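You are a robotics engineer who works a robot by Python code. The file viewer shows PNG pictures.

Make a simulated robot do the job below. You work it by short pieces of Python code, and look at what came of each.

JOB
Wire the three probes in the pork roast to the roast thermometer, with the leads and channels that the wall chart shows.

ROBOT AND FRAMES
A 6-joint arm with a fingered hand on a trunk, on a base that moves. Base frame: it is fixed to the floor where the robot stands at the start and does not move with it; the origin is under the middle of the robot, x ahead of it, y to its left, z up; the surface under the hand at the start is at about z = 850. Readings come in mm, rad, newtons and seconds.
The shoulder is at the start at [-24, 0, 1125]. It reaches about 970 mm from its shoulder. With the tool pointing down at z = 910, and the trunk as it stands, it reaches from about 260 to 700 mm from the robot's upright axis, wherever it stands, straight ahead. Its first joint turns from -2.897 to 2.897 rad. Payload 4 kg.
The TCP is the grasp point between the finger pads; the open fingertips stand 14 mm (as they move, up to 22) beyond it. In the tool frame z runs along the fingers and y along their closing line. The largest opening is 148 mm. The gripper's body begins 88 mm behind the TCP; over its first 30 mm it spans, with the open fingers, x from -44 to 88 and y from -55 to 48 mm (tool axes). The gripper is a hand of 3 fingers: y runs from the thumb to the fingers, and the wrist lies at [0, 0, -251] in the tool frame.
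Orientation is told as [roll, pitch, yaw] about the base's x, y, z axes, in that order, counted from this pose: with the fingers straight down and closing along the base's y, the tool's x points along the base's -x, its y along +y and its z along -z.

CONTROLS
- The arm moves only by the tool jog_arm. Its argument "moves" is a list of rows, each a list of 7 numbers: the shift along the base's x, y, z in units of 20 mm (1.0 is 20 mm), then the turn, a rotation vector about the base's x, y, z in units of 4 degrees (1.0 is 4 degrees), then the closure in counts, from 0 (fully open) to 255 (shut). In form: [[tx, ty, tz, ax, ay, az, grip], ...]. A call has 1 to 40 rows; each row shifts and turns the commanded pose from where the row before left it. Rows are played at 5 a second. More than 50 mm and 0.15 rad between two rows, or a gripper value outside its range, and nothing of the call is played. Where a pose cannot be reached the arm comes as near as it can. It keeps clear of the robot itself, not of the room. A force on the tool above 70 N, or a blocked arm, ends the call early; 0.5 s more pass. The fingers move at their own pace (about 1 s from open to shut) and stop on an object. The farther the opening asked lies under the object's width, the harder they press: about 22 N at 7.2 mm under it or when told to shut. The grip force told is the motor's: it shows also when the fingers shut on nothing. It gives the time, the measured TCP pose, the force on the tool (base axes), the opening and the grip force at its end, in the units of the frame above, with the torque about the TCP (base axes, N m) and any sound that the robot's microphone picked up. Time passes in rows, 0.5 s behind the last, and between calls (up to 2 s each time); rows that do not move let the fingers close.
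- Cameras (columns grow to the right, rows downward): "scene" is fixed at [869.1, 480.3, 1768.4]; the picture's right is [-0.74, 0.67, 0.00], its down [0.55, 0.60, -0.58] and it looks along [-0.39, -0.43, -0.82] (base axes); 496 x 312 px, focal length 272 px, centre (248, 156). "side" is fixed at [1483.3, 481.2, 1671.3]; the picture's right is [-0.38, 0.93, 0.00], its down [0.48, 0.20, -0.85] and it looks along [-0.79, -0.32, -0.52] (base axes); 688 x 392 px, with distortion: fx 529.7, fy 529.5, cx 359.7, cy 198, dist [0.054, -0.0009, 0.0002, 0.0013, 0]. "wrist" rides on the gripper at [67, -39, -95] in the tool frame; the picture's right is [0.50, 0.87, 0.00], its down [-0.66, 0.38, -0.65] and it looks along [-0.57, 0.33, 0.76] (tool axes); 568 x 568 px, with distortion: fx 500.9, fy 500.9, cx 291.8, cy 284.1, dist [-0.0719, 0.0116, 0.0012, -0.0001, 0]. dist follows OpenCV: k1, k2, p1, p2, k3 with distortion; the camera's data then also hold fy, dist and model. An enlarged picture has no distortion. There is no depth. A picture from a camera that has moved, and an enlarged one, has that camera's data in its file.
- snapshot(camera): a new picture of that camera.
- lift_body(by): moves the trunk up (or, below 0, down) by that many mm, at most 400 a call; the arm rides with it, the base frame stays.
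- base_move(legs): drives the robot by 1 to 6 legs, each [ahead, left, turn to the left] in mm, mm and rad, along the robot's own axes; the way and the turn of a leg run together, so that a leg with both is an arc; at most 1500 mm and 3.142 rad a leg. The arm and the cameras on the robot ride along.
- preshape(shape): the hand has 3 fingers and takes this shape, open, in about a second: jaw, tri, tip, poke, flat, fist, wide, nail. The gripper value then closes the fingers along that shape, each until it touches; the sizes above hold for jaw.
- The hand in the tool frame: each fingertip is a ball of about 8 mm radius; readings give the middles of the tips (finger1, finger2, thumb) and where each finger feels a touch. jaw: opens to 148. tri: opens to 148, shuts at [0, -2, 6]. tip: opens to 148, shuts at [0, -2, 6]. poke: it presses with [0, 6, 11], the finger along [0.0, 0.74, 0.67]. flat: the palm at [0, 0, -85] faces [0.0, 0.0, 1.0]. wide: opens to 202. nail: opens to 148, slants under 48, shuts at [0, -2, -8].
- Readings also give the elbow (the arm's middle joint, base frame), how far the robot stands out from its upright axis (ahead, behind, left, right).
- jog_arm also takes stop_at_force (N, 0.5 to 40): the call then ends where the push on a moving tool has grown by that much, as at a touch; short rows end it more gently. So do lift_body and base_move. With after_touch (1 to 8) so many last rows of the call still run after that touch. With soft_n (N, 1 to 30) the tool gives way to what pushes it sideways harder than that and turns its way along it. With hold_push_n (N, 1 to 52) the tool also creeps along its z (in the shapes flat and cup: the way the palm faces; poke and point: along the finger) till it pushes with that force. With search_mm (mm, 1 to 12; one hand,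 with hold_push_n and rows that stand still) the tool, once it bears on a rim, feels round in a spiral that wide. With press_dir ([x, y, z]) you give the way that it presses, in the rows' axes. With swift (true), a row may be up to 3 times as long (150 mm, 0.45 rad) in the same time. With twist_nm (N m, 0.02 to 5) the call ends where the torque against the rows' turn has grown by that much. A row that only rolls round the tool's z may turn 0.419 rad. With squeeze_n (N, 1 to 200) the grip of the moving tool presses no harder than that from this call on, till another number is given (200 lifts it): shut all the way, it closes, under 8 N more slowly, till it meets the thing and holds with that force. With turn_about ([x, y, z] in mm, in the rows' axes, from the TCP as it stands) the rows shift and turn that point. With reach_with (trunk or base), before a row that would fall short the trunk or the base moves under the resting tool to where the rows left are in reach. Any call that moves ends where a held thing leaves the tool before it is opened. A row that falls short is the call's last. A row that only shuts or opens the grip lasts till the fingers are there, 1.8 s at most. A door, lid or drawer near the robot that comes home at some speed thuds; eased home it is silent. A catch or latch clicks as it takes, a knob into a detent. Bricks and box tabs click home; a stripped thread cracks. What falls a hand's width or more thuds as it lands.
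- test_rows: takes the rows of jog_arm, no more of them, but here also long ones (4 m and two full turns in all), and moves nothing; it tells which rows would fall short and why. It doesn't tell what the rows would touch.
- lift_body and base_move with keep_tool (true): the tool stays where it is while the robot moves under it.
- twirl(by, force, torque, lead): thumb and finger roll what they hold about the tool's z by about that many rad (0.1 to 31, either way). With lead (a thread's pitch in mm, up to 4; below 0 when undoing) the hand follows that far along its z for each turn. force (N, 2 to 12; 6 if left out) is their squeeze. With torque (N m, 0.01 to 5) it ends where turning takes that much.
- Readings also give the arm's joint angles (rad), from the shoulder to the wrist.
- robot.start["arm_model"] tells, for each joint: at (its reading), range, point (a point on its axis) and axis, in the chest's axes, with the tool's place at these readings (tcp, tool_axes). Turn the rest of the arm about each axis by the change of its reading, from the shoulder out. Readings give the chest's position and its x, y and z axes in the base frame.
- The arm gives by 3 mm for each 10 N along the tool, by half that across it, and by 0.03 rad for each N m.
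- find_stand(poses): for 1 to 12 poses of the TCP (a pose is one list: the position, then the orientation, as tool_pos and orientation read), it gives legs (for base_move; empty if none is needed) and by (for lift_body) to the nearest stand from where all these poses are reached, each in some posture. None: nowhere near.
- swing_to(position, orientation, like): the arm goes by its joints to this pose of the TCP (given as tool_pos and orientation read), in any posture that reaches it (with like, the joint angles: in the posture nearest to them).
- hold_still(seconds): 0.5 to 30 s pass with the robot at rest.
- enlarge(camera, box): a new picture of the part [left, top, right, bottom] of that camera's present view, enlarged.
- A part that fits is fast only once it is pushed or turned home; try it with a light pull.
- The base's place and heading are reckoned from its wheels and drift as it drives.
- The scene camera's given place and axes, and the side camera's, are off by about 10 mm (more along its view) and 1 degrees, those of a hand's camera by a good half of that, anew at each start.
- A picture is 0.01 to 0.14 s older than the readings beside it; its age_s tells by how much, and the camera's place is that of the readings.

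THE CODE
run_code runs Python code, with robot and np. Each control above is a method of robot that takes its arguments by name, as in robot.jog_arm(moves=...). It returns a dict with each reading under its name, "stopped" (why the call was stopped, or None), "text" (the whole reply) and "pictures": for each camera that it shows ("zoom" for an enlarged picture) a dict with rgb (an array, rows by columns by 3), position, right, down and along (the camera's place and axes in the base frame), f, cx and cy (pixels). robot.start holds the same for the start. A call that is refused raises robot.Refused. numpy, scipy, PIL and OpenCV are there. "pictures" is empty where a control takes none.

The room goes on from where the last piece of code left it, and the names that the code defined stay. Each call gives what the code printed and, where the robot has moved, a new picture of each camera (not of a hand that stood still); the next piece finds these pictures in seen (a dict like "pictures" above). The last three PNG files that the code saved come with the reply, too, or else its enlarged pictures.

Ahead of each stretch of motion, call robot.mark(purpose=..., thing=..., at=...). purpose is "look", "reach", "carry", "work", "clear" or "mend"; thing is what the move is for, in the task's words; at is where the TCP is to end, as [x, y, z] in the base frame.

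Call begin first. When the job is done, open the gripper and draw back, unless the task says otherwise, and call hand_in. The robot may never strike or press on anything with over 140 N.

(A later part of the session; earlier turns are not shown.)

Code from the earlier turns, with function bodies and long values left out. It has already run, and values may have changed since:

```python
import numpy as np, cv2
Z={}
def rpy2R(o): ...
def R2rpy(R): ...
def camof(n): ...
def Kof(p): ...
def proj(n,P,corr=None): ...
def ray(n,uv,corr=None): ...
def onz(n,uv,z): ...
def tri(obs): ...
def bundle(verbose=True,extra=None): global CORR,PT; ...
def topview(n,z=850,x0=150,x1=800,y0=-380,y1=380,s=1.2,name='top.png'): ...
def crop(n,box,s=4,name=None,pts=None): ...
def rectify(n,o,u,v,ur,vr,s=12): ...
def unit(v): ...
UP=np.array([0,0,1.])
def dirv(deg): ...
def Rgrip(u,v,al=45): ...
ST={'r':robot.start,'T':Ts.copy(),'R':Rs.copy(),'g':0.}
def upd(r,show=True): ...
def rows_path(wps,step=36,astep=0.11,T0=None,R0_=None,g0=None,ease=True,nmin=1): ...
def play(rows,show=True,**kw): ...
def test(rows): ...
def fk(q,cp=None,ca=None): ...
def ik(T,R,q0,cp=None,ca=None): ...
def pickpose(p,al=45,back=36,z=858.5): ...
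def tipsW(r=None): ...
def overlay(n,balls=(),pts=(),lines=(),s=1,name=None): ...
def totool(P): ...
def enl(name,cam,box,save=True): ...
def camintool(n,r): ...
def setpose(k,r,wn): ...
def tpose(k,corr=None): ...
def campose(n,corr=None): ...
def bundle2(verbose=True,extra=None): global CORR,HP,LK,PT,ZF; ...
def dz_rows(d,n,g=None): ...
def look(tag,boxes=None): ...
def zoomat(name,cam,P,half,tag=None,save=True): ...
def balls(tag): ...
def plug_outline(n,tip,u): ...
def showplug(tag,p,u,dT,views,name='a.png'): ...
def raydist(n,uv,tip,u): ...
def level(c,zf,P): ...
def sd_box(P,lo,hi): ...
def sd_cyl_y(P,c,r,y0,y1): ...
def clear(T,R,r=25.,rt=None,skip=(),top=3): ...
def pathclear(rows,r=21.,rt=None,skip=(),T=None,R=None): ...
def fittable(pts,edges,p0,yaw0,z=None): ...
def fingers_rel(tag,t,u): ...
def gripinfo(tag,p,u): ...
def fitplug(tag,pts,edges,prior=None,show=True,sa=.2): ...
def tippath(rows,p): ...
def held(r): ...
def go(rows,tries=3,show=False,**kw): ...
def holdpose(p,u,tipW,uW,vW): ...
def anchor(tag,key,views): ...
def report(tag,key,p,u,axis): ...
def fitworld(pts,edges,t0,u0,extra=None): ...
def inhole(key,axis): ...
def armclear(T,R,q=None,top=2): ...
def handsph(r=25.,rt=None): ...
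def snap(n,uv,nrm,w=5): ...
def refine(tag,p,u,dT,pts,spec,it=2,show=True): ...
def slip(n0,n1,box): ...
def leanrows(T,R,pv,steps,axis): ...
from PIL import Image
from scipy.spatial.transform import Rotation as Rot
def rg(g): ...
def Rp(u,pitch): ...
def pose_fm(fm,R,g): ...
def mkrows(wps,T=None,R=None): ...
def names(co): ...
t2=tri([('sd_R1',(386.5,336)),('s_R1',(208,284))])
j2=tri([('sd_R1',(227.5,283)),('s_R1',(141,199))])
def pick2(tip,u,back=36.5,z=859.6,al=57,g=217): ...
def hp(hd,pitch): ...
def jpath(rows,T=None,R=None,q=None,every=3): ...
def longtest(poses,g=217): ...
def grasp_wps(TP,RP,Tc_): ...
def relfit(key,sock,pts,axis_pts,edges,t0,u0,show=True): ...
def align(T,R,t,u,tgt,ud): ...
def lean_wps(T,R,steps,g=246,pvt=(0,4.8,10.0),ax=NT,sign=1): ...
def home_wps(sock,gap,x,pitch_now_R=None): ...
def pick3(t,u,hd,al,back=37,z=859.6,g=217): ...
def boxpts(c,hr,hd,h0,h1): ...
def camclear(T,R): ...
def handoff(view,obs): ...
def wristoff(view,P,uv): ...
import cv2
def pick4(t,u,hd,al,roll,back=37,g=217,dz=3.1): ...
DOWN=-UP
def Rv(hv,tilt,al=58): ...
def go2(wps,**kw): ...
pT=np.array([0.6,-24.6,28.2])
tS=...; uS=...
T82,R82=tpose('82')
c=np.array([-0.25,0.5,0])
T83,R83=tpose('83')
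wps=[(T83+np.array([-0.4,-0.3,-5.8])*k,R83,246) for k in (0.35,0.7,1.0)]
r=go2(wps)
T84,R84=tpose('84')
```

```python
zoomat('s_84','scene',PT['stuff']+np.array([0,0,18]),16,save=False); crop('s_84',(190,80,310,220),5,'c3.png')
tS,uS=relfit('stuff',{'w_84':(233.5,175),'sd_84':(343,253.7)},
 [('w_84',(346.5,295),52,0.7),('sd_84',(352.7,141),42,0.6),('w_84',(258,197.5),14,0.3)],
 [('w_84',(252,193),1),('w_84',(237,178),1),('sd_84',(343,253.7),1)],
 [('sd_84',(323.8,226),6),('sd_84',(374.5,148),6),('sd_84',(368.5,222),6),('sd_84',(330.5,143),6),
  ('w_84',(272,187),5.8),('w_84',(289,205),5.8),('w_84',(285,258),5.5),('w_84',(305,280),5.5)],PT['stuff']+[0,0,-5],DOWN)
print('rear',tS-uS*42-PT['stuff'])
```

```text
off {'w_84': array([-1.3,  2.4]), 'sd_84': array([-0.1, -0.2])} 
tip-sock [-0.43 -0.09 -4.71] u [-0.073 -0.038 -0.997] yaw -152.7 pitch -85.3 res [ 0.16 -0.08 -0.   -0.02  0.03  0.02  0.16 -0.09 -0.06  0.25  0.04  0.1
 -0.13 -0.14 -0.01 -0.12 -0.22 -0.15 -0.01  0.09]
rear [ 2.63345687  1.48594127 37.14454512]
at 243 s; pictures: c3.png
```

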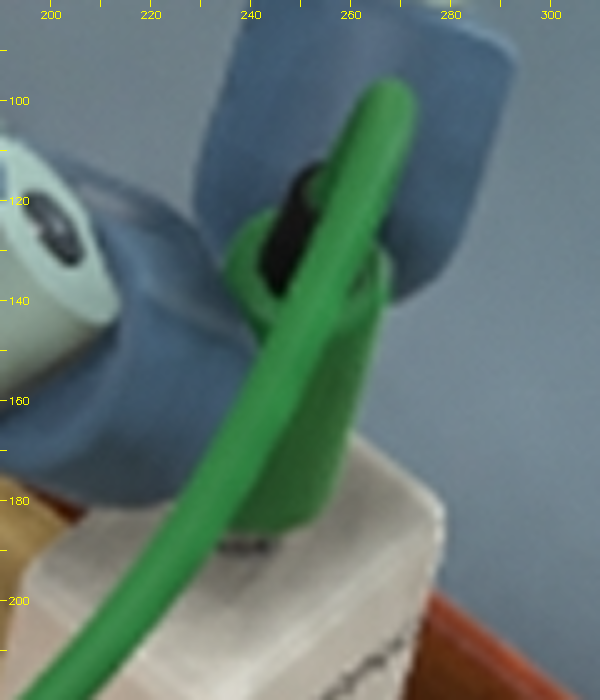

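```python
tS,uS=relfit('stuff',{'w_84':(233.5,175),'sd_84':(343,253.7),'s_84':(238.6,186.3)},
 [('w_84',(346.5,295),52,0.7),('sd_84',(352.7,141),42,0.6),('w_84',(258,197.5),14,0.3),('s_84',(251.3,133.5),42,0.6)],
 [('w_84',(252,193),1),('w_84',(237,178),1),('sd_84',(343,253.7),1),('s_84',(238.6,186.3),1)],
 [('sd_84',(323.8,226),6),('sd_84',(374.5,148),6),('sd_84',(368.5,222),6),('sd_84',(330.5,143),6),('s_84',(235,133),6),('s_84',(267.3,142),6),('s_84',(258,177),6),
  ('w_84',(272,187),5.8),('w_84',(289,205),5.8),('w_84',(285,258),5.5),('w_84',(305,280),5.5)],PT['stuff']+[0,0,-5],DOWN)
off=(tS-uS*33-PT['stuff']); print('pinch offset',off)
ST['T'],ST['R']=T84,R84
c=np.array([-off[0],-off[1],0])
w=lean_wps(T84,R84,[(1.5,0.3),(3.2,1.3),(4.8,2.6),(6,3.8)],ax=DOWN)
wps=[(a+c*k,b,g) for (a,b,g),k in zip(w,(0.6,1,1,1))]
robot.mark(purpose='work',thing='green lead plug into the stuffing probe',at=[float(x) for x in wps[-1][0]])
r=go2(wps)
look('85'); T85,R85=tpose('85'); print(T85,wps[-1][0])
zoomat('sd_85','side',PT['stuff']+np.array([0,0,18]),20,save=False); zoomat('s_85','scene',PT['stuff']+np.array([0,0,18]),16,save=False)
crop('w_85',(175,110,365,310),4,'c1.png')
crop('sd_85',(270,100,420,280),4,'c2.png'); crop('s_85',(190,80,310,220),5,'c3.png')
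```

```text
off {'w_84': array([-1.3,  2.4]), 'sd_84': array([-0.1, -0.2]), 's_84': array([0.2, 0.9])} 
tip-sock [-0.43 -0.11 -4.72] u [-0.073 -0.038 -0.997] yaw -152.9 pitch -85.3 res [ 0.17 -0.08 -0.01 -0.01  0.02  0.01  0.17 -0.09 -0.06 -0.1   0.14  0.01
  0.26  0.04  0.09  0.1  -0.14 -0.12  0.01 -0.13  0.12  0.13  0.07 -0.21
 -0.14 -0.02  0.08]
pinch offset [ 1.98392403  1.13295594 28.16691679]
244.5 None [324.6, 151.8, 973.5] [0.3, 0.5, 1.5] 18.6 9.3 [[10.4, 5.6, 2.8], [-11.8, 3.1, 3.8], [0.0, -7.5, 1.2]] [[5.2, 7.0, 9.7], [-6.6, 4.6, 10.5], None] None
[324.66750289 152.53998503 973.4554178 ] [324.96864568 152.30733874 973.59884986]
at 245 s; pictures: scene, wrist, side, c1.png, c2.png, c3.png
```

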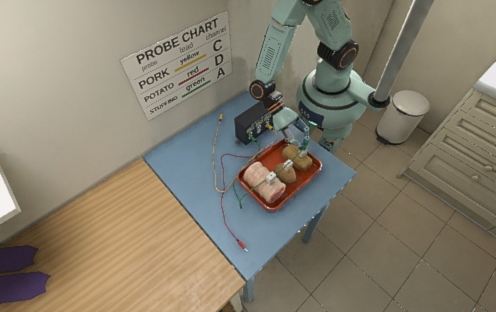

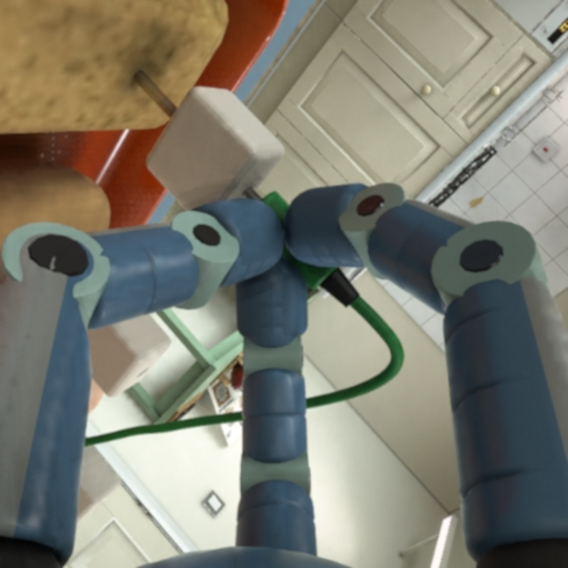

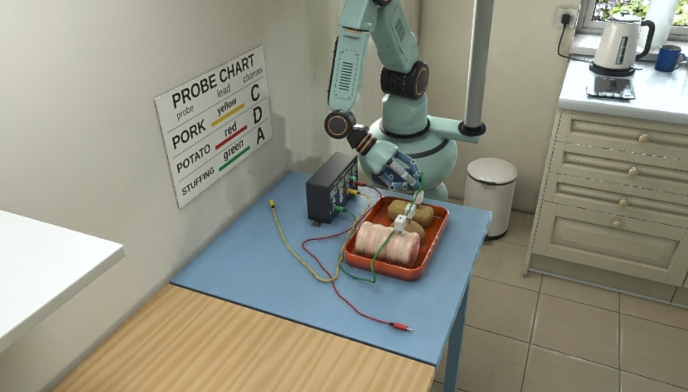

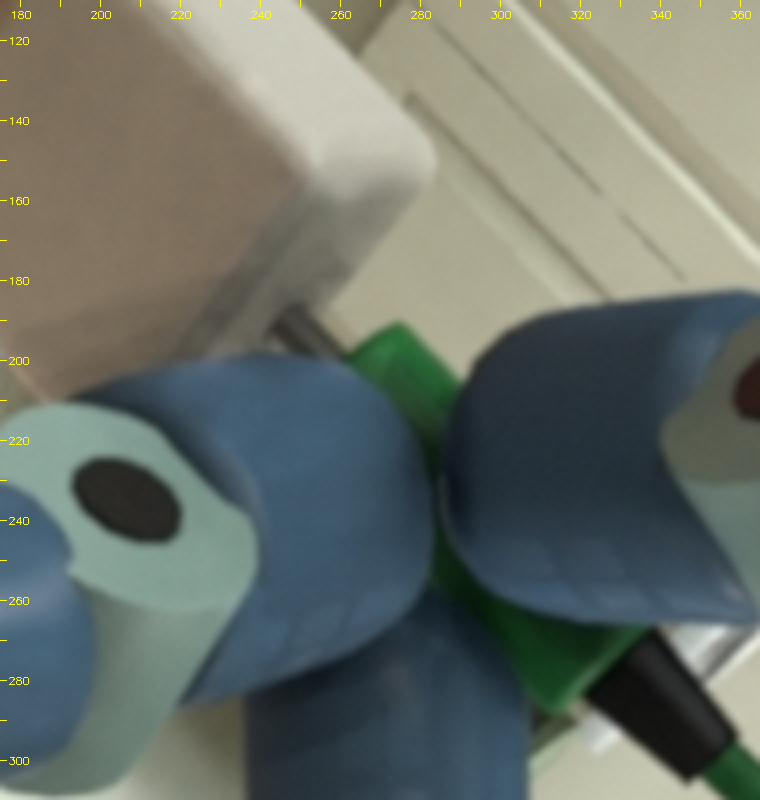

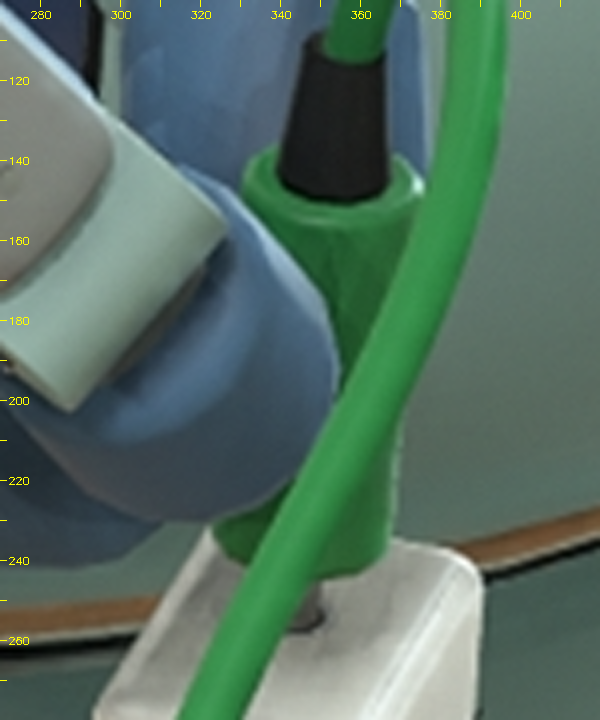

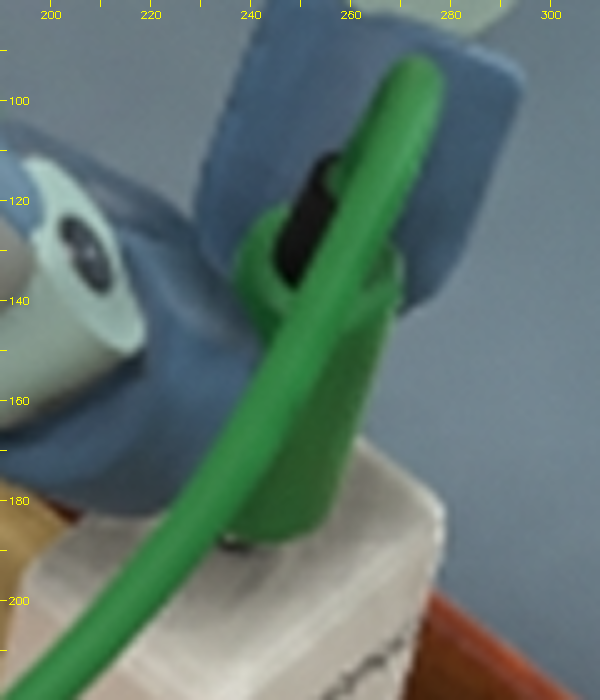

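```python
def release_wps(rear,ax,v,al0):
    a1=al0-0.35*(al0-38); a2=al0-0.75*(al0-38)
    R1_,R2_,R3_=Rgrip(ax,v,a1),Rgrip(ax,v,a2),Rgrip(ax,v,38)
    return R1_,R2_,R3_
def slerp(Ra,Rb,s): return Rot.from_rotvec(s*Rot.from_matrix(Rb@Ra.T).as_rotvec()).as_matrix()@Ra
def toboot(T,R,fm_now,rear,ax,v):
    R3=Rgrip(ax,v,38); Tend=rear-ax*10.5+v*12.3; fme=Tend+R3@np.array([0,rg(226)/2,6])
    out=[]
    for s,sr,g in [(0.08,0.15,230),(0.45,0.45,223),(0.8,0.78,223),(1,1,226)]:
        Rr=slerp(R,R3,sr); fm=fm_now+(fme-fm_now)*s+v*(2.0*s*(1-s)*2)
        out.append((pose_fm(fm,Rr,g),Rr,g))
    out[-1]=(out[-1][0],out[-1][1],223)
    return out
vS=unit(-R85[:,2]*[1,1,0]); print(np.degrees(np.arctan2(vS[1],vS[0])),np.degrees(np.arccos(R85[:,2]@DOWN)))
b=balls('85'); fm=(b[0][0]+b[1][0])/2; rear=PT['stuff']+[0.8,0.5,35.6]; print(fm-rear)
ST['T'],ST['R']=T85,R85
wps=toboot(T85,R85,fm,rear,DOWN,vS)
q=np.array(r['joint angles'])
for w in wps:
    q,e=ik(w[0],w[1],q); print(w[0].round(1),q.round(2),round(e,1),clear(w[0],w[1],r=rg(w[2]),top=2))
print(np.round(mkrows(wps),2))
```

```text
-88.42466275646284 56.28630138718295
[ -0.27435121  -7.23354156 -10.07941247]
[325.7 148.6 974.5] [ 0.15  0.36  0.    2.31  1.19  1.05 -2.86] 0.0 [(6.0, 'probe_stuff', 'tdist'), (45.3, 'stuffing', 'tmid')]
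[325.7 148.8 982.3] [ 0.11  0.29  0.    2.32  1.13  0.97 -2.71] 0.0 [(12.7, 'probe_stuff', 'tdist'), (51.4, 'probe_potato', 'f2dist')]
[325.5 150.7 990.7] [ 0.05  0.21  0.    2.32  1.05  0.89 -2.53] 0.0 [(20.4, 'probe_stuff', 'tdist'), (55.6, 'probe_potato', 'f2dist')]
[325.4 152.7 995.9] [ 0.01  0.17  0.    2.31  0.97  0.84 -2.39] 0.0 [(25.4, 'probe_stuff', 'tdist'), (58.4, 'probe_potato', 'f2dist')]
[[ 5.00e-02 -2.00e-01  5.00e-02 -6.90e-01  1.50e-01 -1.60e-01  2.30e+02]
 [-0.00e+00  1.00e-02  3.90e-01 -1.38e+00  3.10e-01 -3.20e-01  2.23e+02]
 [-1.00e-02  9.00e-02  4.20e-01 -1.52e+00  3.40e-01 -3.50e-01  2.23e+02]
 [-1.00e-02  1.00e-01  2.60e-01 -1.01e+00  2.30e-01 -2.40e-01  2.23e+02]]
at 245 s; pictures: none, as the robot has not moved
```

```python
robot.mark(purpose='work',thing='green lead plug into the stuffing probe',at=[float(x) for x in wps[-1][0]])
r=go2(wps)
look('86'); T86,R86=tpose('86'); print(T86,wps[-1][0],[b[0].round(1) for b in balls('86')])
zoomat('sd_86','side',PT['stuff']+np.array([0,0,18]),20,save=False); zoomat('s_86','scene',PT['stuff']+np.array([0,0,18]),16,save=False)
crop('w_86',(185,110,375,320),4,'c1.png')
crop('sd_86',(270,90,420,280),4,'c2.png'); crop('s_86',(190,80,310,220),5,'c3.png')
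```

```text
246.4 None [327.1, 152.6, 995.2] [0.4, 0.4, -0.3] 18.0 0.0 [[15.1, 8.3, 5.6], [-14.5, 8.9, 5.9], [0.0, -17.3, 5.3]] None None
[327.05275356 152.85711865 995.32219863] [325.35750591 152.66972284 995.86358081] [array([311.7, 162.4, 995.9]), array([341.3, 163.9, 996.1]), array([327.3, 142.4, 980.6])]
at 246 s; pictures: scene, wrist, side, c1.png, c2.png, c3.png
```

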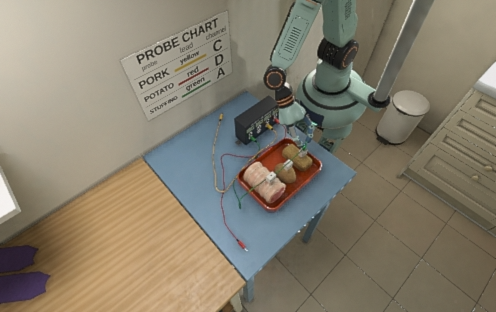

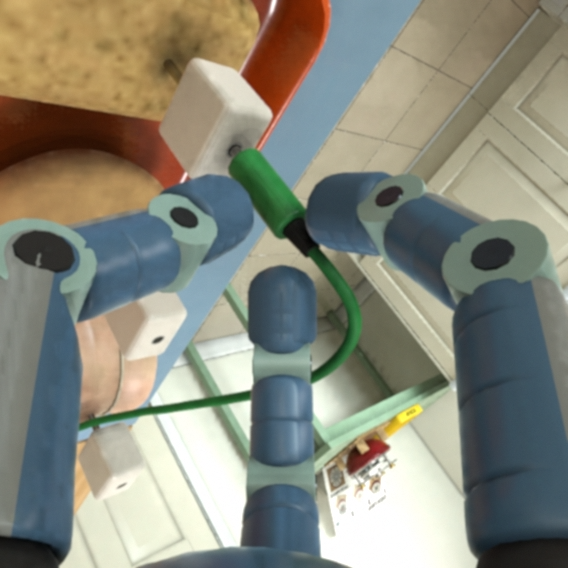

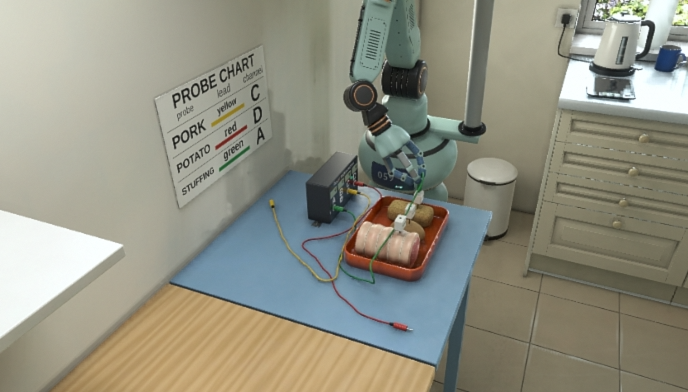

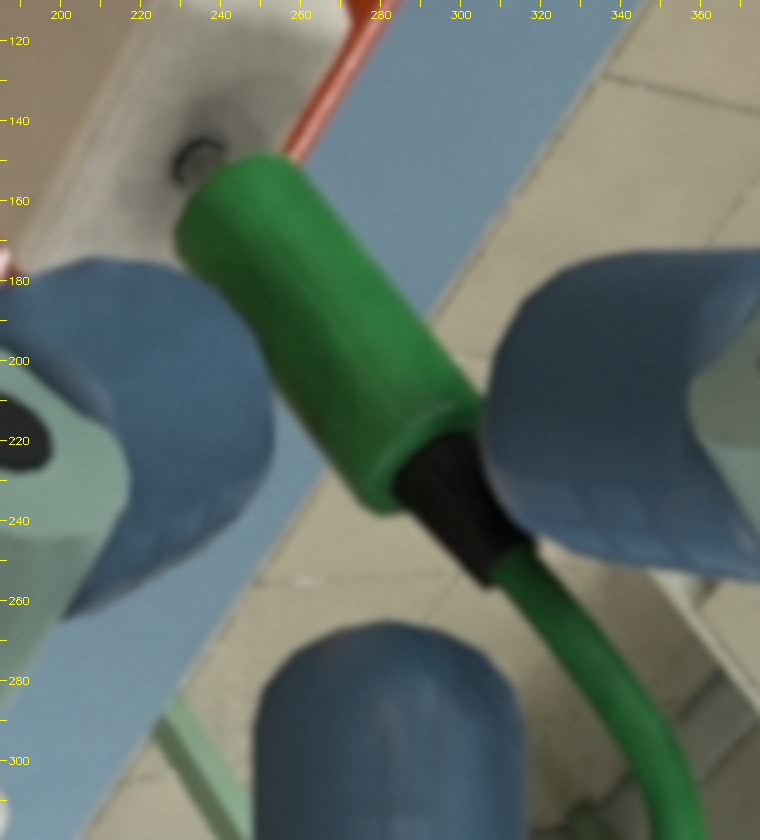

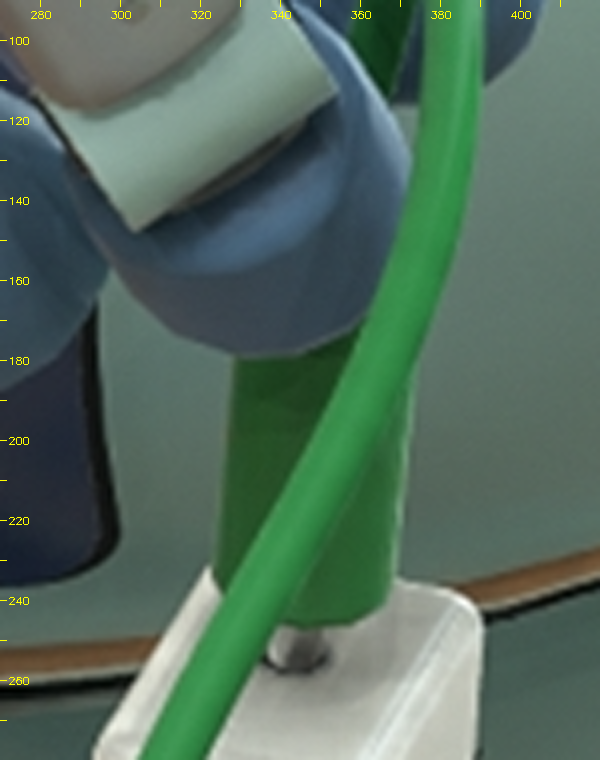

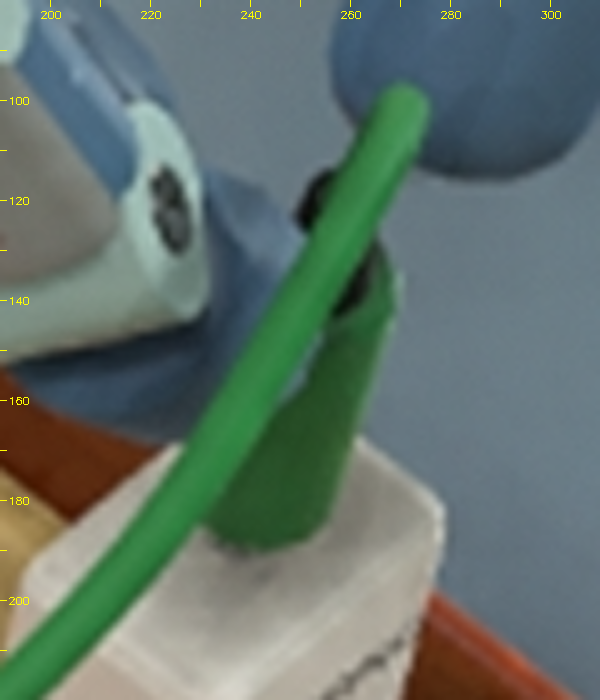

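```python
tS,uS=relfit('stuff',{'w_86':(234.7,151),'sd_86':(343,253.7),'s_86':(238.6,186.3)},
 [('w_86',(312.5,251),52,0.7),('w_86',(292.5,225),42,0.5)],
 [('w_86',(235.3,152),1),('sd_86',(344.3,251),1)],
 [('sd_86',(324,230),6),('sd_86',(327.7,182),6),('sd_86',(368.5,233),6),('sd_86',(373.2,187),6),('s_86',(269,142),6),('s_86',(258.3,177),6),
  ('w_86',(260,153),5.9),('w_86',(302,206),5.9),('w_86',(255,208),5.9),('w_86',(275,235),5.9)],PT['stuff']+[0,0,-7],DOWN)
rear=tS-uS*42; print('rear',rear-PT['stuff'])
dW=wristoff('w_86',PT['stuff'],(234.7,151)); print(dW)
Tc_=T86+dW
# the same numbers for the yellow plug's good closing, in the plug's frame
print('now  a,h,lat',(Tc_-rear)@UP,(Tc_-rear)@vS,(Tc_-rear)@np.cross(vS,UP))
```

```text
off {'w_86': array([-1. ,  6.3]), 'sd_86': array([-0.1, -0.2]), 's_86': array([0.2, 0.9])} 
tip-sock [ 0.17  0.14 -8.05] u [-0.011 -0.027 -1.   ] yaw -112.2 pitch -88.3 res [-0.01 -0.05 -0.1   0.07  0.05  0.14 -0.01  0.   -0.05  0.1   0.03  0.13
 -0.06 -0.11 -0.01 -0.2  -0.17 -0.11]
rear [ 0.63811286  1.28799093 33.92719145]
[-1.71934856  0.07129553 -1.04341645]
now  a,h,lat 10.588009919236015 12.832887457101386 -0.12318300286076954
at 246 s; pictures: none, as the robot has not moved
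```

```python
def closepush(key,Tc_,R,rear,v,ax,tag,maxf=16):
    S=PT[key]; lat=np.cross(v,-ax)
    ST['T'],ST['R']=Tc_,R
    Tk=rear-ax*9.5+v*13.0
    r=go2([(Tc_+(Tk-Tc_)*0.7,R,240),(Tk,R,255),(Tk,R,255)],squeeze_n=9)
    look(tag)
    f=np.array(r['fingertips']); sep=f[0,0]-f[1,0]; print('sep',sep)
    if not(13.3<sep<18.5) or np.linalg.norm(r['wrist_force'])>3: print('not pushing'); return r
    Te=S-ax*28.8+v*14.6; L=(Te-Tk)@ax; side=(Te-Tk)-ax*L
    n=int(np.ceil(L/2.0)); fr=np.interp(np.arange(1,n+1)/n,[0,0.12,0.27,0.45,1],[0,0.33,0.58,0.72,1])
    wps=[(Tk+ax*L*(k+1)/n+side*fr[k],R,255) for k in range(n)]
    ST['T'],ST['R']=Tk,R
    r=robot.jog_arm(moves=mkrows(wps),squeeze_n=12,stop_at_force=maxf); upd(r,show=False); ST['g']=255.
    print(r['t'],r['stopped'],r['tool_pos'],r['wrist_force'],r['fingertips'],r.get('touch'),'HEARD',r.get('heard'))
    return r
robot.mark(purpose='work',thing='green lead plug into the stuffing probe',at=[float(x) for x in PT['stuff']+UP*36+vS*14.6])
r=closepush('stuff',Tc_,R86,rear,vS,DOWN,'87')
look('88')
zoomat('sd_88','side',PT['stuff']+np.array([0,0,18]),20,save=False); zoomat('s_88','scene',PT['stuff']+np.array([0,0,18]),16,save=False)
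crop('w_88',(185,110,375,320),4,'c1.png')
crop('sd_88',(270,110,420,300),4,'c2.png'); crop('s_88',(190,80,310,220),5,'c3.png')
```

```text
248.7 None [326.5, 150.2, 994.8] [0.1, -0.2, 1.4] 0.1 9.1 [[7.5, 3.6, 7.3], [-7.0, 4.1, 5.6], [-0.1, -6.1, 6.3]] None None
sep 14.5
250.9 stopped in row 8: the force on the tool changed by as much as was asked; the commanded pose now lies on the row's line, as far along as the tool got [325.5, 148.8, 986.4] [0.6, -0.1, 3.6] [[6.4, 4.1, 6.5], [-7.3, 5.0, 7.8], [-1.0, -2.9, 6.5]] None HEARD snap
at 251 s; pictures: scene, wrist, side, c1.png, c2.png, c3.png
```

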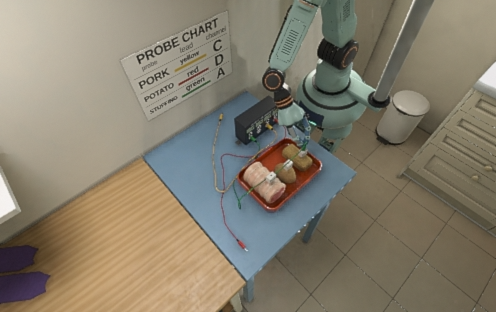

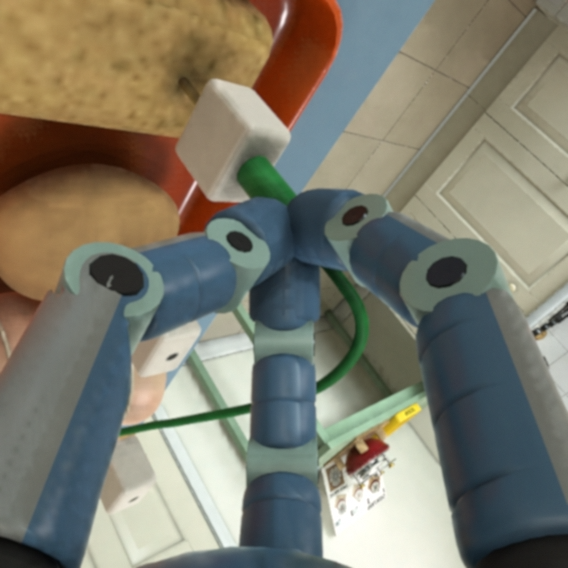

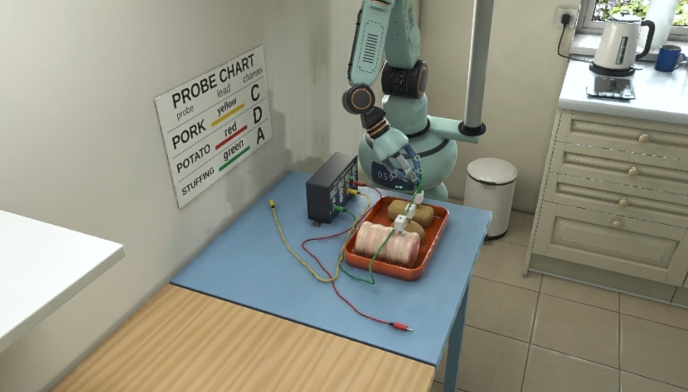

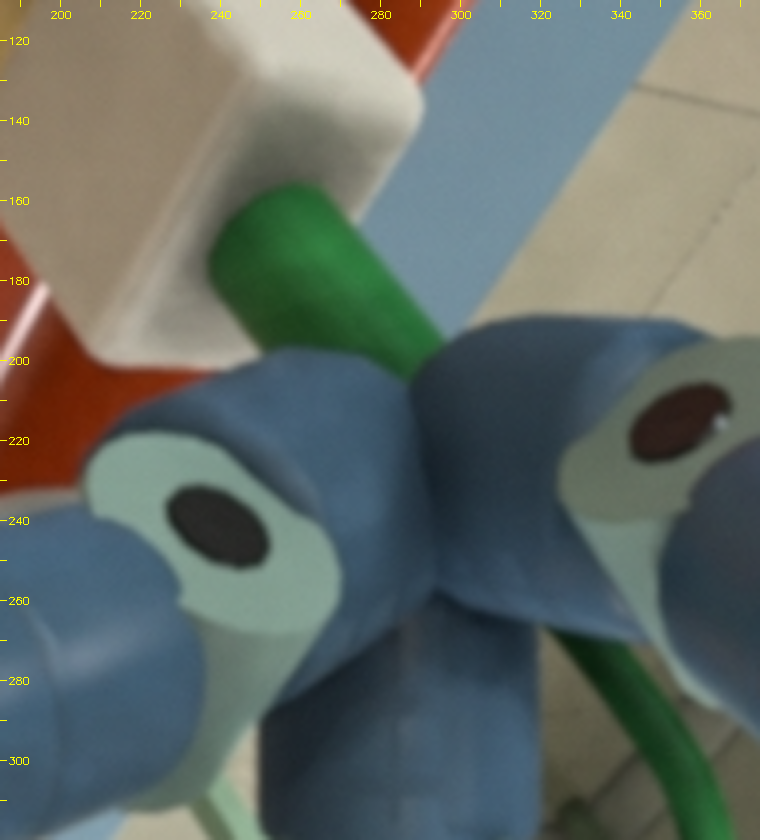

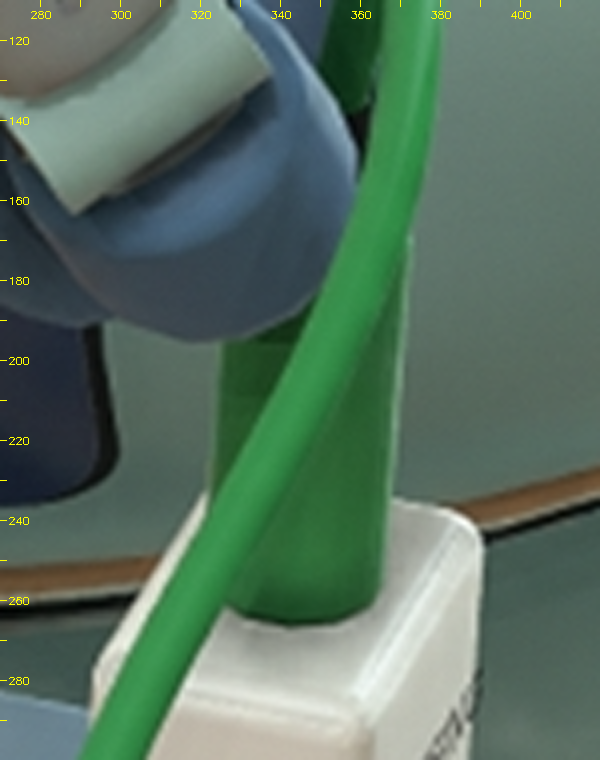

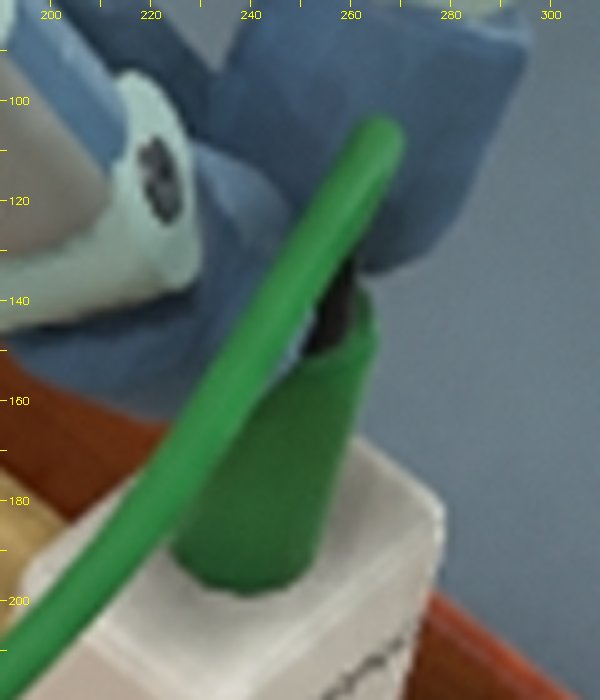

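```python
enl('sd_all','side',[300,150,460,345]); enl('s_all','scene',[205,125,335,255])
zoomat('sd_R2','side',np.array([708,250,856.5]),22,save=False); zoomat('s_R2','scene',np.array([708,250,856.5]),18,save=False)
a=Z['sd_R2']['rgb']; b=Z['s_R2']['rgb']; Image.fromarray(np.vstack([a,np.pad(b,((0,0),(0,a.shape[1]-b.shape[1]),(0,0)))])).save('r2.png')
for n in ['sd_R2','s_R2']: print(n,proj(n,t2).round(1),proj(n,j2).round(1))
print(a.shape)
```

```text
sd_R2 [447.1 234.2] [245.5 167.2]
s_R2 [290.  208.6] [207.6 104.1]
(389, 688, 3)
at 254 s; pictures: sd_all.png, s_all.png, r2.png
```

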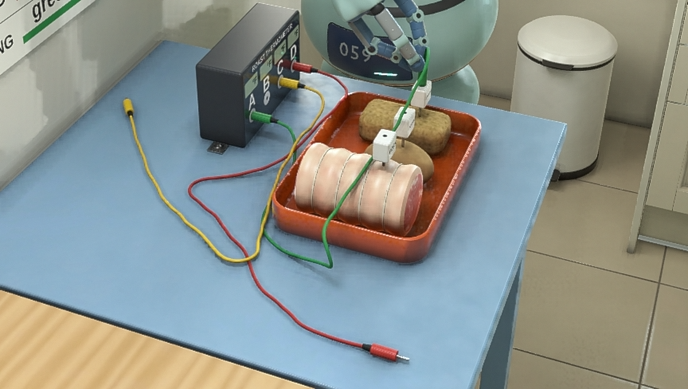

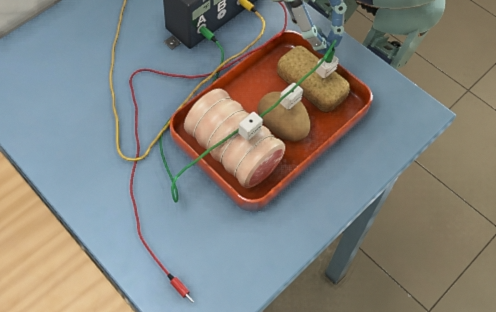

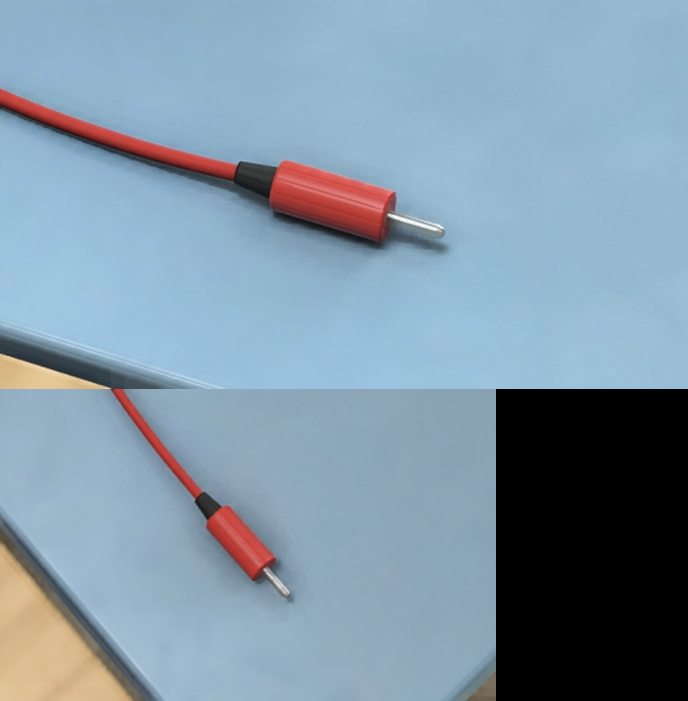

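```python
tR2=tri([('sd_R2',(445,232)),('s_R2',(290,208))]); jR2=tri([('sd_R2',(236,173)),('s_R2',(200,108))]); print(tR2,jR2,np.linalg.norm(tR2-jR2))
tR2[2]=jR2[2]=ZF; uR2=unit(tR2-jR2); hR2=np.degrees(np.arctan2(uR2[1],uR2[0])); print(hR2)
for sk,roll in [(0,0),(-3,0),(-5,0),(-5,-2),(-4,-4),(-7,0)]:
    T_,R_,v_=pick4(tR2,uR2,hR2+sk,57,roll)
    q,e=ik(T_-[0,0,3],R_,np.array([-0.15,1.1,0,0.8,0.6,1.0,1.5])); print(sk,roll,q.round(2),round(e,1))
for hv in [60,75,90,105,120]:
    R_=Rv(hv,90,60); T_=PT['potato']+[0,0,-6]-R_@pT
    q,e=ik(T_,R_,np.array([-0.7,0.7,0,1.7,-0.9,1.5,2.3])); print(hv,T_.round(0),q.round(2),round(e,1),clear(T_,R_,r=12,rt=7.5),camclear(T_,R_))
# green lead between the probes
zoomat('sd_g','side',np.array([420,160,975.]),34); zoomat('s_g','scene',np.array([420,160,975.]),34,save=False)
def greenmask(n):
    im=Z[n]['rgb'].astype(int); return ((im[...,1]>im[...,0]+35)&(im[...,1]>im[...,2]+25)).astype(np.uint8)
D={n:cv2.distanceTransform(greenmask(n),cv2.DIST_L2,3) for n in ['sd_g','s_g']}
for x in [370,390,413,440,470]:
    best=(0,None)
    for y in np.arange(140,185,1.0):
        for z in np.arange(940,1030,1.0):
            s=1
            for n in D:
                uv=proj(n,np.array([x,y,z])); i,j=int(round(uv[1])),int(round(uv[0]))
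                s*=D[n][i,j] if 0<=i<D[n].shape[0] and 0<=j<D[n].shape[1] else 0
                if s==0: break
            if s>best[0]: best=(s,(x,y,z))
    print(best)
```

```text
[709.81282878 276.04565987 856.35908959] [709.96557301 223.72449691 855.6274803 ] 52.32650070763969
90.1672664420304
0 0 [-0.15  1.41  0.    0.21  0.57  1.29  1.59] 13.3
-3 0 [-0.15  1.41  0.    0.21  0.57  1.28  1.64] 9.1
-5 0 [-0.15  1.41  0.    0.21  0.56  1.27  1.67] 6.2
-5 -2 [-0.15  1.41  0.    0.21  0.56  1.26  1.65] 1.5
-4 -4 [-0.15  1.32  0.    0.39  0.58  1.16  1.57] 0.0
-7 0 [-0.15  1.41  0.    0.21  0.56  1.26  1.7 ] 3.4
60 [419. 180. 989.] [-0.59  0.98  0.    1.03 -0.48  2.    2.75] 0.0 [(11.9, 'probe_potato', 'tdist'), (38.5, 'probe_pork', 'cam'), (43.6, 'pork', 'tmid')] 47.06842906828638
75 [416. 181. 989.] [-0.67  0.9   0.    1.23 -0.62  1.84  2.67] 0.0 [(12.0, 'probe_potato', 'tdist'), (41.2, 'probe_pork', 'f1mid'), (55.3, 'potato', 'tmid')] 69.72320694368342
90 [413. 181. 989.] [-0.74  0.8   0.    1.44 -0.76  1.68  2.62] 0.0 [(12.0, 'probe_potato', 'tdist'), (45.5, 'probe_pork', 'f1mid'), (55.6, 'potato', 'tmid')] 88.49402485862514
105 [410. 181. 989.] [-0.8   0.71  0.    1.65 -0.91  1.52  2.61] 0.0 [(11.9, 'probe_potato', 'tdist'), (50.1, 'probe_pork', 'f1dist'), (55.2, 'potato', 'tmid')] 107.4021391868571
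120 [407. 179. 989.] [-0.85  0.62  0.    1.87 -1.09  1.36  2.63] 0.0 [(11.8, 'probe_potato', 'tdist'), (54.0, 'potato', 'tmid'), (55.9, 'probe_pork', 'f1dist')] 119.78003139857084
(np.float32(26.048895), (370, np.float64(177.0), np.float64(992.0)))
(np.float32(22.866232), (390, np.float64(182.0), np.float64(1005.0)))
(np.float32(11.098533), (413, np.float64(178.0), np.float64(991.0)))
(np.float32(11.098533), (440, np.float64(173.0), np.float64(974.0)))
(np.float32(10.804742), (470, np.float64(180.0), np.float64(988.0)))
at 256 s; pictures: sd_g.png
```

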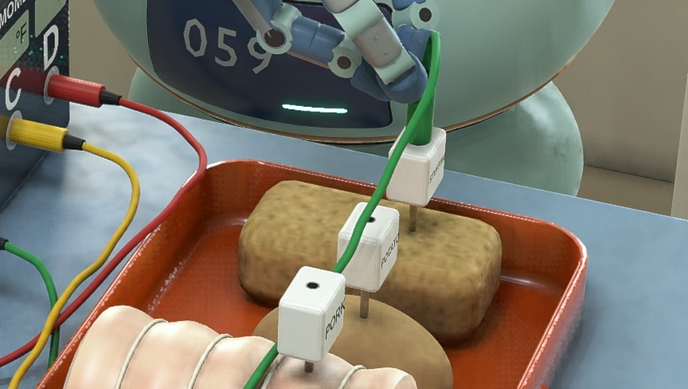

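```python
im=Z['w_88']['rgb'].astype(int)
m=((im[...,1]>im[...,0]+45)&(im[...,1]>im[...,2]+30)&(im[...,0]<70)).astype(np.uint8)
D['w_88']=cv2.distanceTransform(m,cv2.DIST_L2,3)
DD={n:cv2.distanceTransform((D[n]<0.5).astype(np.uint8),cv2.DIST_L2,3)-D[n] for n in D}
for x in [345,370,390,413,440,470]:
    best=(1e9,None)
    for y in np.arange(145,190,1.0):
        for z in np.arange(945,1025,1.0):
            s=0
            for n in DD:
                uv=proj(n,np.array([x,y,z])); i,j=int(round(uv[1])),int(round(uv[0]))
                s+=(DD[n][i,j]+4)**2 if 0<=i<DD[n].shape[0] and 0<=j<DD[n].shape[1] else 1e4
            if s<best[0]: best=(round(float(s),1),(x,float(y),float(z)))
    print(best, proj('w_88',np.array(best[1])).round(0))
```

```text
(5.7, (345, 176.0, 1013.0)) [354. 359.]
(17.8, (370, 183.0, 1010.0)) [319. 389.]
(542.7, (390, 173.0, 999.0)) [255. 401.]
(12.1, (413, 178.0, 992.0)) [228. 413.]
(7.8, (440, 175.0, 979.0)) [181. 422.]
(114.1, (470, 171.0, 966.0)) [138. 432.]
at 256 s; pictures: none, as the robot has not moved
```

```python
TR2,RR2,vR2=pick4(tR2,uR2,hR2-4,57,-5,back=37.3)
T88,R88=tpose('88'); ST['T'],ST['R']=T88+np.array([0,0,-1.0]),R88
Ts=ST['T']+[0,-1,2]
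wpsA=[(Ts+[0,-14,6],R88,224),(Ts+[8,-45,30],R88,220),(np.array([430,70,1050.]),Rv(-110,60),217),(np.array([560,75,1030.]),Rv(-165,42),217),(np.array([640,145,985.]),Rv(140,24),217),(TR2+[-18,-20,58],Rv(95,6,57),217),(TR2+[0,0,17],RR2,217)]
rowsA=[[0,-0.05,0.1,0,0,0,234]]+rows_path(wpsA,step=34,astep=0.125,T0=Ts,R0_=R88,g0=234)
print(len(rowsA)); o=jpath(rowsA,every=3)
print(robot.test_rows(moves=rowsA[:39]+[[0,0,-1.0,0,0,0,217]])['text'].split('\n')[0])
pT=np.array([1.5,-24.6,27.5]); RPo=Rv(-98,90,59); TPo=PT['potato']+[0,-2,10]-RPo@pT
wpsB=[(TR2+[0,0,12],RR2,246),(TR2+[-22,-26,60],Rv(98,9),246),(np.array([635,130,985.]),Rv(148,30),246),(np.array([575,72,1020.]),Rv(203,52),246),(np.array([490,68,1043.]),Rv(245,74),246),(np.array([428,112,1040.]),Rv(259,86),246),(TPo+[1,-9,14],RPo,246),(TPo,RPo,246)]
rowsB=rows_path(wpsB,step=20,astep=0.085,T0=TR2-[0,0,2.4],R0_=RR2,g0=246)
print(len(rowsB)); o2=jpath(rowsB,T=TR2-[0,0,2.4],R=RR2,q=o[-1][2],every=4)
```

```text
33
0 [325. 148. 987.] [ 0.02  0.19  2.31  0.98  0.83 -2.42] 0.0 [(20.3, 'probe_stuff', 'tdist'), (51.9, 'probe_potato', 'f2dist')] ([(132.7, 'therm')], np.float64(0.0))
3 [ 339.   97. 1023.] [ 0.15  0.12  2.25  0.85  0.95 -2.33] 0.0 [(79.7, 'probe_stuff', 'f1dist'), (84.4, 'probe_potato', 'f2dist')] ([(142.4, 'therm')], np.float64(0.0))
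6 [ 430.   70. 1050.] [ 0.1   0.14  2.04  0.69  0.83 -1.8 ] 0.0 [(100.2, 'therm', 'tmid'), (107.7, 'probe_potato', 'f1dist')] ([(179.5, 'therm')], np.float64(0.0))
9 [ 487.   71. 1046.] [ 0.01  0.22  1.89  0.47  0.74 -1.2 ] 0.0 [(87.7, 'pork', 'tdist'), (88.0, 'probe_pork', 'f1dist')] ([(191.8, 'therm')], np.float64(0.0))
12 [ 532.   73. 1038.] [-0.07  0.33  1.71  0.19  0.76 -0.57] 0.0 [(77.8, 'pork', 'tdist'), (78.2, 'probe_pork', 'f1dist')] ([(187.9, 'probe_pork')], np.float64(0.0))
15 [ 569.   77. 1027.] [-0.12  0.47  1.48  0.    0.91 -0.05] 0.0 [(76.7, 'pork', 'tdist'), (85.3, 'probe_pork', 'f1dist')] ([(173.2, 'probe_pork')], np.float64(0.0))
18 [ 601.   98. 1013.] [-0.15  0.65  1.19  0.01  1.12  0.32] 0.0 [(77.4, 'probe_pork', 'tdist'), (79.8, 'pork', 'tdist')] ([(164.2, 'probe_pork')], np.float64(0.0))
21 [628. 130. 995.] [-0.17  0.87  0.83  0.05  1.36  0.69] 0.0 [(73.4, 'probe_pork', 'tmid'), (86.8, 'pork', 'tdist')] ([(160.5, 'probe_pork')], np.float64(0.0))
24 [652. 161. 975.] [-0.17  1.15  0.33  0.17  1.62  1.04] 0.0 [(99.0, 'probe_pork', 'tmid'), (99.7, 'pork', 'tdist')] ([(162.7, 'probe_pork')], np.float64(0.0))
27 [672. 195. 954.] [-0.15  1.25  0.21  0.34  1.57  1.36] 5.6 [(97.9, 'tray', 'f2dist'), (100.2, 'pork', 'f2dist')] ([(155.2, 'therm')], np.float64(5.6))
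30 [697. 231. 916.] [-0.15  1.33  0.21  0.49  1.39  1.61] 2.1 [(91.4, 'tray', 'f2mid'), (98.3, 'pork', 'f2mid')] ([(131.3, 'therm')], np.float64(2.1))
32 [709. 244. 887.] [-0.15  1.24  0.51  0.59  1.12  1.54] 0.0 [(86.8, 'tray', 'f2mid'), (99.7, 'pork', 'f2mid')] ([(122.7, 'probe_pork')], np.float64(0.0))
would fall short: row 26, 27, 28, 30 (row 26: the arm is stretched; short by 9.0 mm and 0.07 rad; another posture of the arm reaches the last pose; with reach_with the robot looks for a place from which the rows are in reach)
46
0 [709. 244. 875.] [-0.15  1.26  0.5   0.59  1.11  1.53] 0.0 [(85.6, 'tray', 'f2mid'), (99.7, 'pork', 'f2mid')] ([(113.5, 'probe_pork')], np.float64(0.0))
4 [687. 217. 930.] [-0.17  1.29  0.21  0.38  1.47  1.57] 8.1 [(92.9, 'tray', 'f2dist'), (100.0, 'pork', 'f2mid')] ([(145.2, 'therm')], np.float64(8.1))
8 [667. 184. 956.] [-0.17  1.24  0.21  0.25  1.59  1.28] 2.0 [(97.6, 'tray', 'f2dist'), (99.1, 'pork', 'f2dist')] ([(155.4, 'probe_pork')], np.float64(2.0))
12 [649. 152. 973.] [-0.18  1.01  0.61  0.11  1.44  0.96] 0.0 [(90.3, 'probe_pork', 'tmid'), (95.2, 'pork', 'tdist')] ([(156.1, 'probe_pork')], np.float64(0.0))
16 [631. 125. 988.] [-0.19  0.83  0.93 -0.01  1.26  0.68] 0.0 [(68.6, 'probe_pork', 'tmid'), (84.2, 'pork', 'tdist')] ([(152.1, 'probe_pork')], np.float64(0.0))
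20 [ 613.  100. 1001.] [-0.16  0.64  1.25 -0.02  0.99  0.35] 0.0 [(72.1, 'probe_pork', 'tmid'), (77.2, 'pork', 'tdist')] ([(151.5, 'probe_pork')], np.float64(0.0))
24 [ 594.   80. 1011.] [-0.11  0.5   1.5   0.04  0.77 -0.04] 0.0 [(72.7, 'pork', 'tdist'), (91.9, 'probe_pork', 'tdist')] ([(159.0, 'probe_pork')], np.float64(0.0))
28 [ 571.   72. 1022.] [-0.06  0.38  1.7   0.24  0.6  -0.57] 0.0 [(70.0, 'pork', 'tdist'), (82.0, 'probe_pork', 'f1dist')] ([(171.4, 'probe_pork')], np.float64(0.0))
32 [ 542.   69. 1034.] [ 0.05  0.31  1.84  0.73  0.62 -1.34] 0.0 [(71.8, 'pork', 'tdist'), (82.5, 'probe_pork', 'f1dist')] ([(175.9, 'therm')], np.float64(0.0))
36 [ 504.   68. 1042.] [ 0.16  0.28  1.94  1.01  0.81 -1.93] 0.0 [(76.4, 'pork', 'tdist'), (90.2, 'probe_pork', 'f1dist')] ([(155.5, 'therm')], np.float64(0.0))
40 [ 441.   97. 1041.] [ 0.22  0.29  2.07  1.15  1.05 -2.36] 0.0 [(83.4, 'probe_pork', 'f2dist'), (86.8, 'probe_potato', 'tdist')] ([(130.0, 'therm')], np.float64(0.0))
44 [ 414.  153. 1012.] [ 0.15  0.4   2.14  1.3   1.12 -2.6 ] 0.0 [(26.4, 'probe_potato', 'tdist'), (56.7, 'probe_pork', 'f2dist')] ([(101.5, 'therm')], np.float64(0.0))
45 [ 413.  156. 1005.] [ 0.14  0.41  2.14  1.32  1.11 -2.62] 0.0 [(19.2, 'probe_potato', 'tdist'), (52.6, 'probe_pork', 'f2dist')] ([(97.5, 'therm')], np.float64(0.0))
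at 258 s; pictures: scene, wrist, side
```

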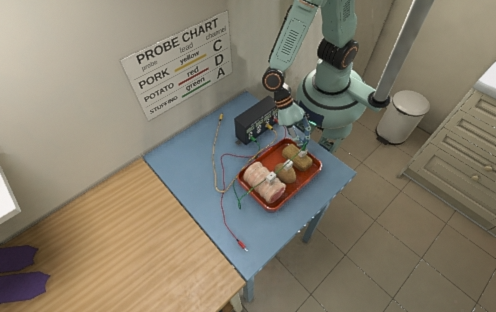

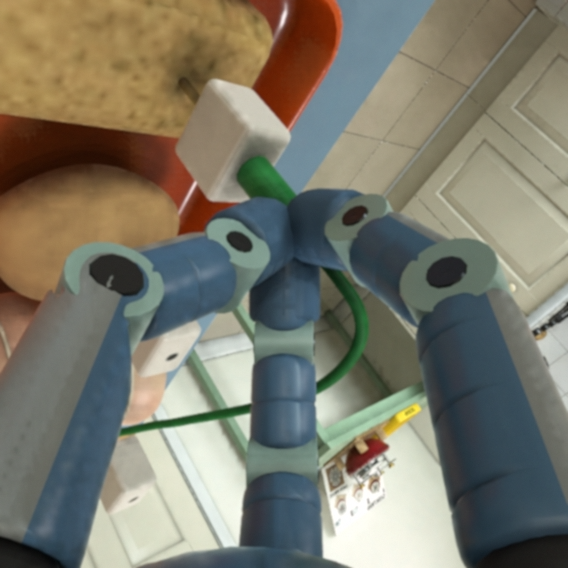

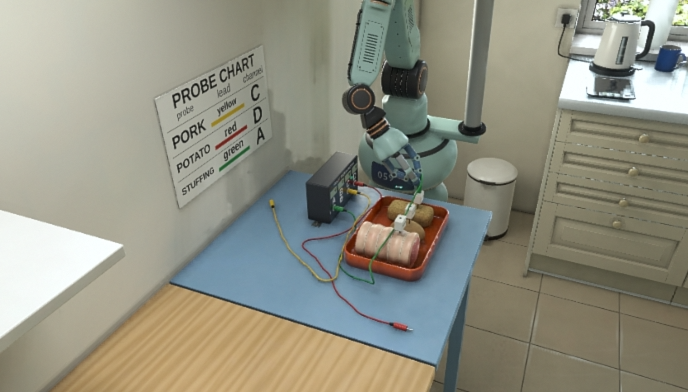

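```python
Rmid=Rv(135,30); Rnear=slerp(RR2,Rmid,0.12)
wpsA=[(Ts+[0,-14,6],R88,224),(Ts+[8,-45,30],R88,220),(np.array([430,70,1050.]),Rv(-110,60),217),(np.array([555,75,1030.]),Rv(-168,44),217),(np.array([628,140,985.]),Rmid,217),(TR2+[-30,-22,52],Rnear,217),(TR2+[0,0,17],RR2,217)]
rowsA=[[0,-0.05,0.1,0,0,0,234]]+rows_path(wpsA,step=34,astep=0.125,T0=Ts,R0_=R88,g0=234)
print(len(rowsA)); o=jpath(rowsA,every=100); print(np.round([a[2][3] for a in o],2))
txt=robot.test_rows(moves=rowsA[:39]+[[0,0,-1.0,0,0,0,217]])['text'].split('\n')[0]; print(txt)
if txt.startswith('every') and min(a[2][3] for a in o)>0.4:
    robot.mark(purpose='reach',thing='red lead plug',at=[float(x) for x in TR2+[0,0,17]])
    r=go(rowsA)
    look('89'); T89,R89=tpose('89'); print(T89,TR2+[0,0,17],r['joint angles'])
    print(proj('w_89',tR2),proj('w_89',jR2))
    crop('w_89',(230,130,410,300),4,'c1.png')
```

```text
33
0 [325. 148. 987.] [ 0.02  0.19  2.31  0.98  0.83 -2.42] 0.0 [(20.3, 'probe_stuff', 'tdist'), (51.9, 'probe_potato', 'f2dist')] ([(132.7, 'therm')], np.float64(0.0))
32 [709. 244. 887.] [-0.15  1.24  0.51  0.59  1.12  1.54] 0.0 [(86.8, 'tray', 'f2mid'), (99.7, 'pork', 'f2mid')] ([(122.7, 'probe_pork')], np.float64(0.0))
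[2.31 2.31 2.29 2.25 2.18 2.1  2.04 1.99 1.95 1.91 1.86 1.81 1.76 1.7
 1.63 1.56 1.49 1.41 1.33 1.25 1.16 1.07 0.96 0.87 0.83 0.8  0.79 0.8
 0.8  0.8  0.74 0.61 0.51]
every row is in reach
t 267.4 pos [709.6, 245.2, 887.2] F [0.3, 0.4, -0.6] grip 0.1 23.1 [[14.6, 9.2, 5.4], [-16.3, 9.1, 6.3], [0.3, -18.6, 6.6]] touch None 
[709.72361216 244.37886235 887.20302011] [709.07874712 243.51236331 886.74562273] [-0.154, 1.234, 0.0, 0.511, 0.588, 1.122, 1.536]
[249.69641554 174.60172454] [374.88885467 272.35681261]
at 267 s; pictures: scene, wrist, side, c1.png
```

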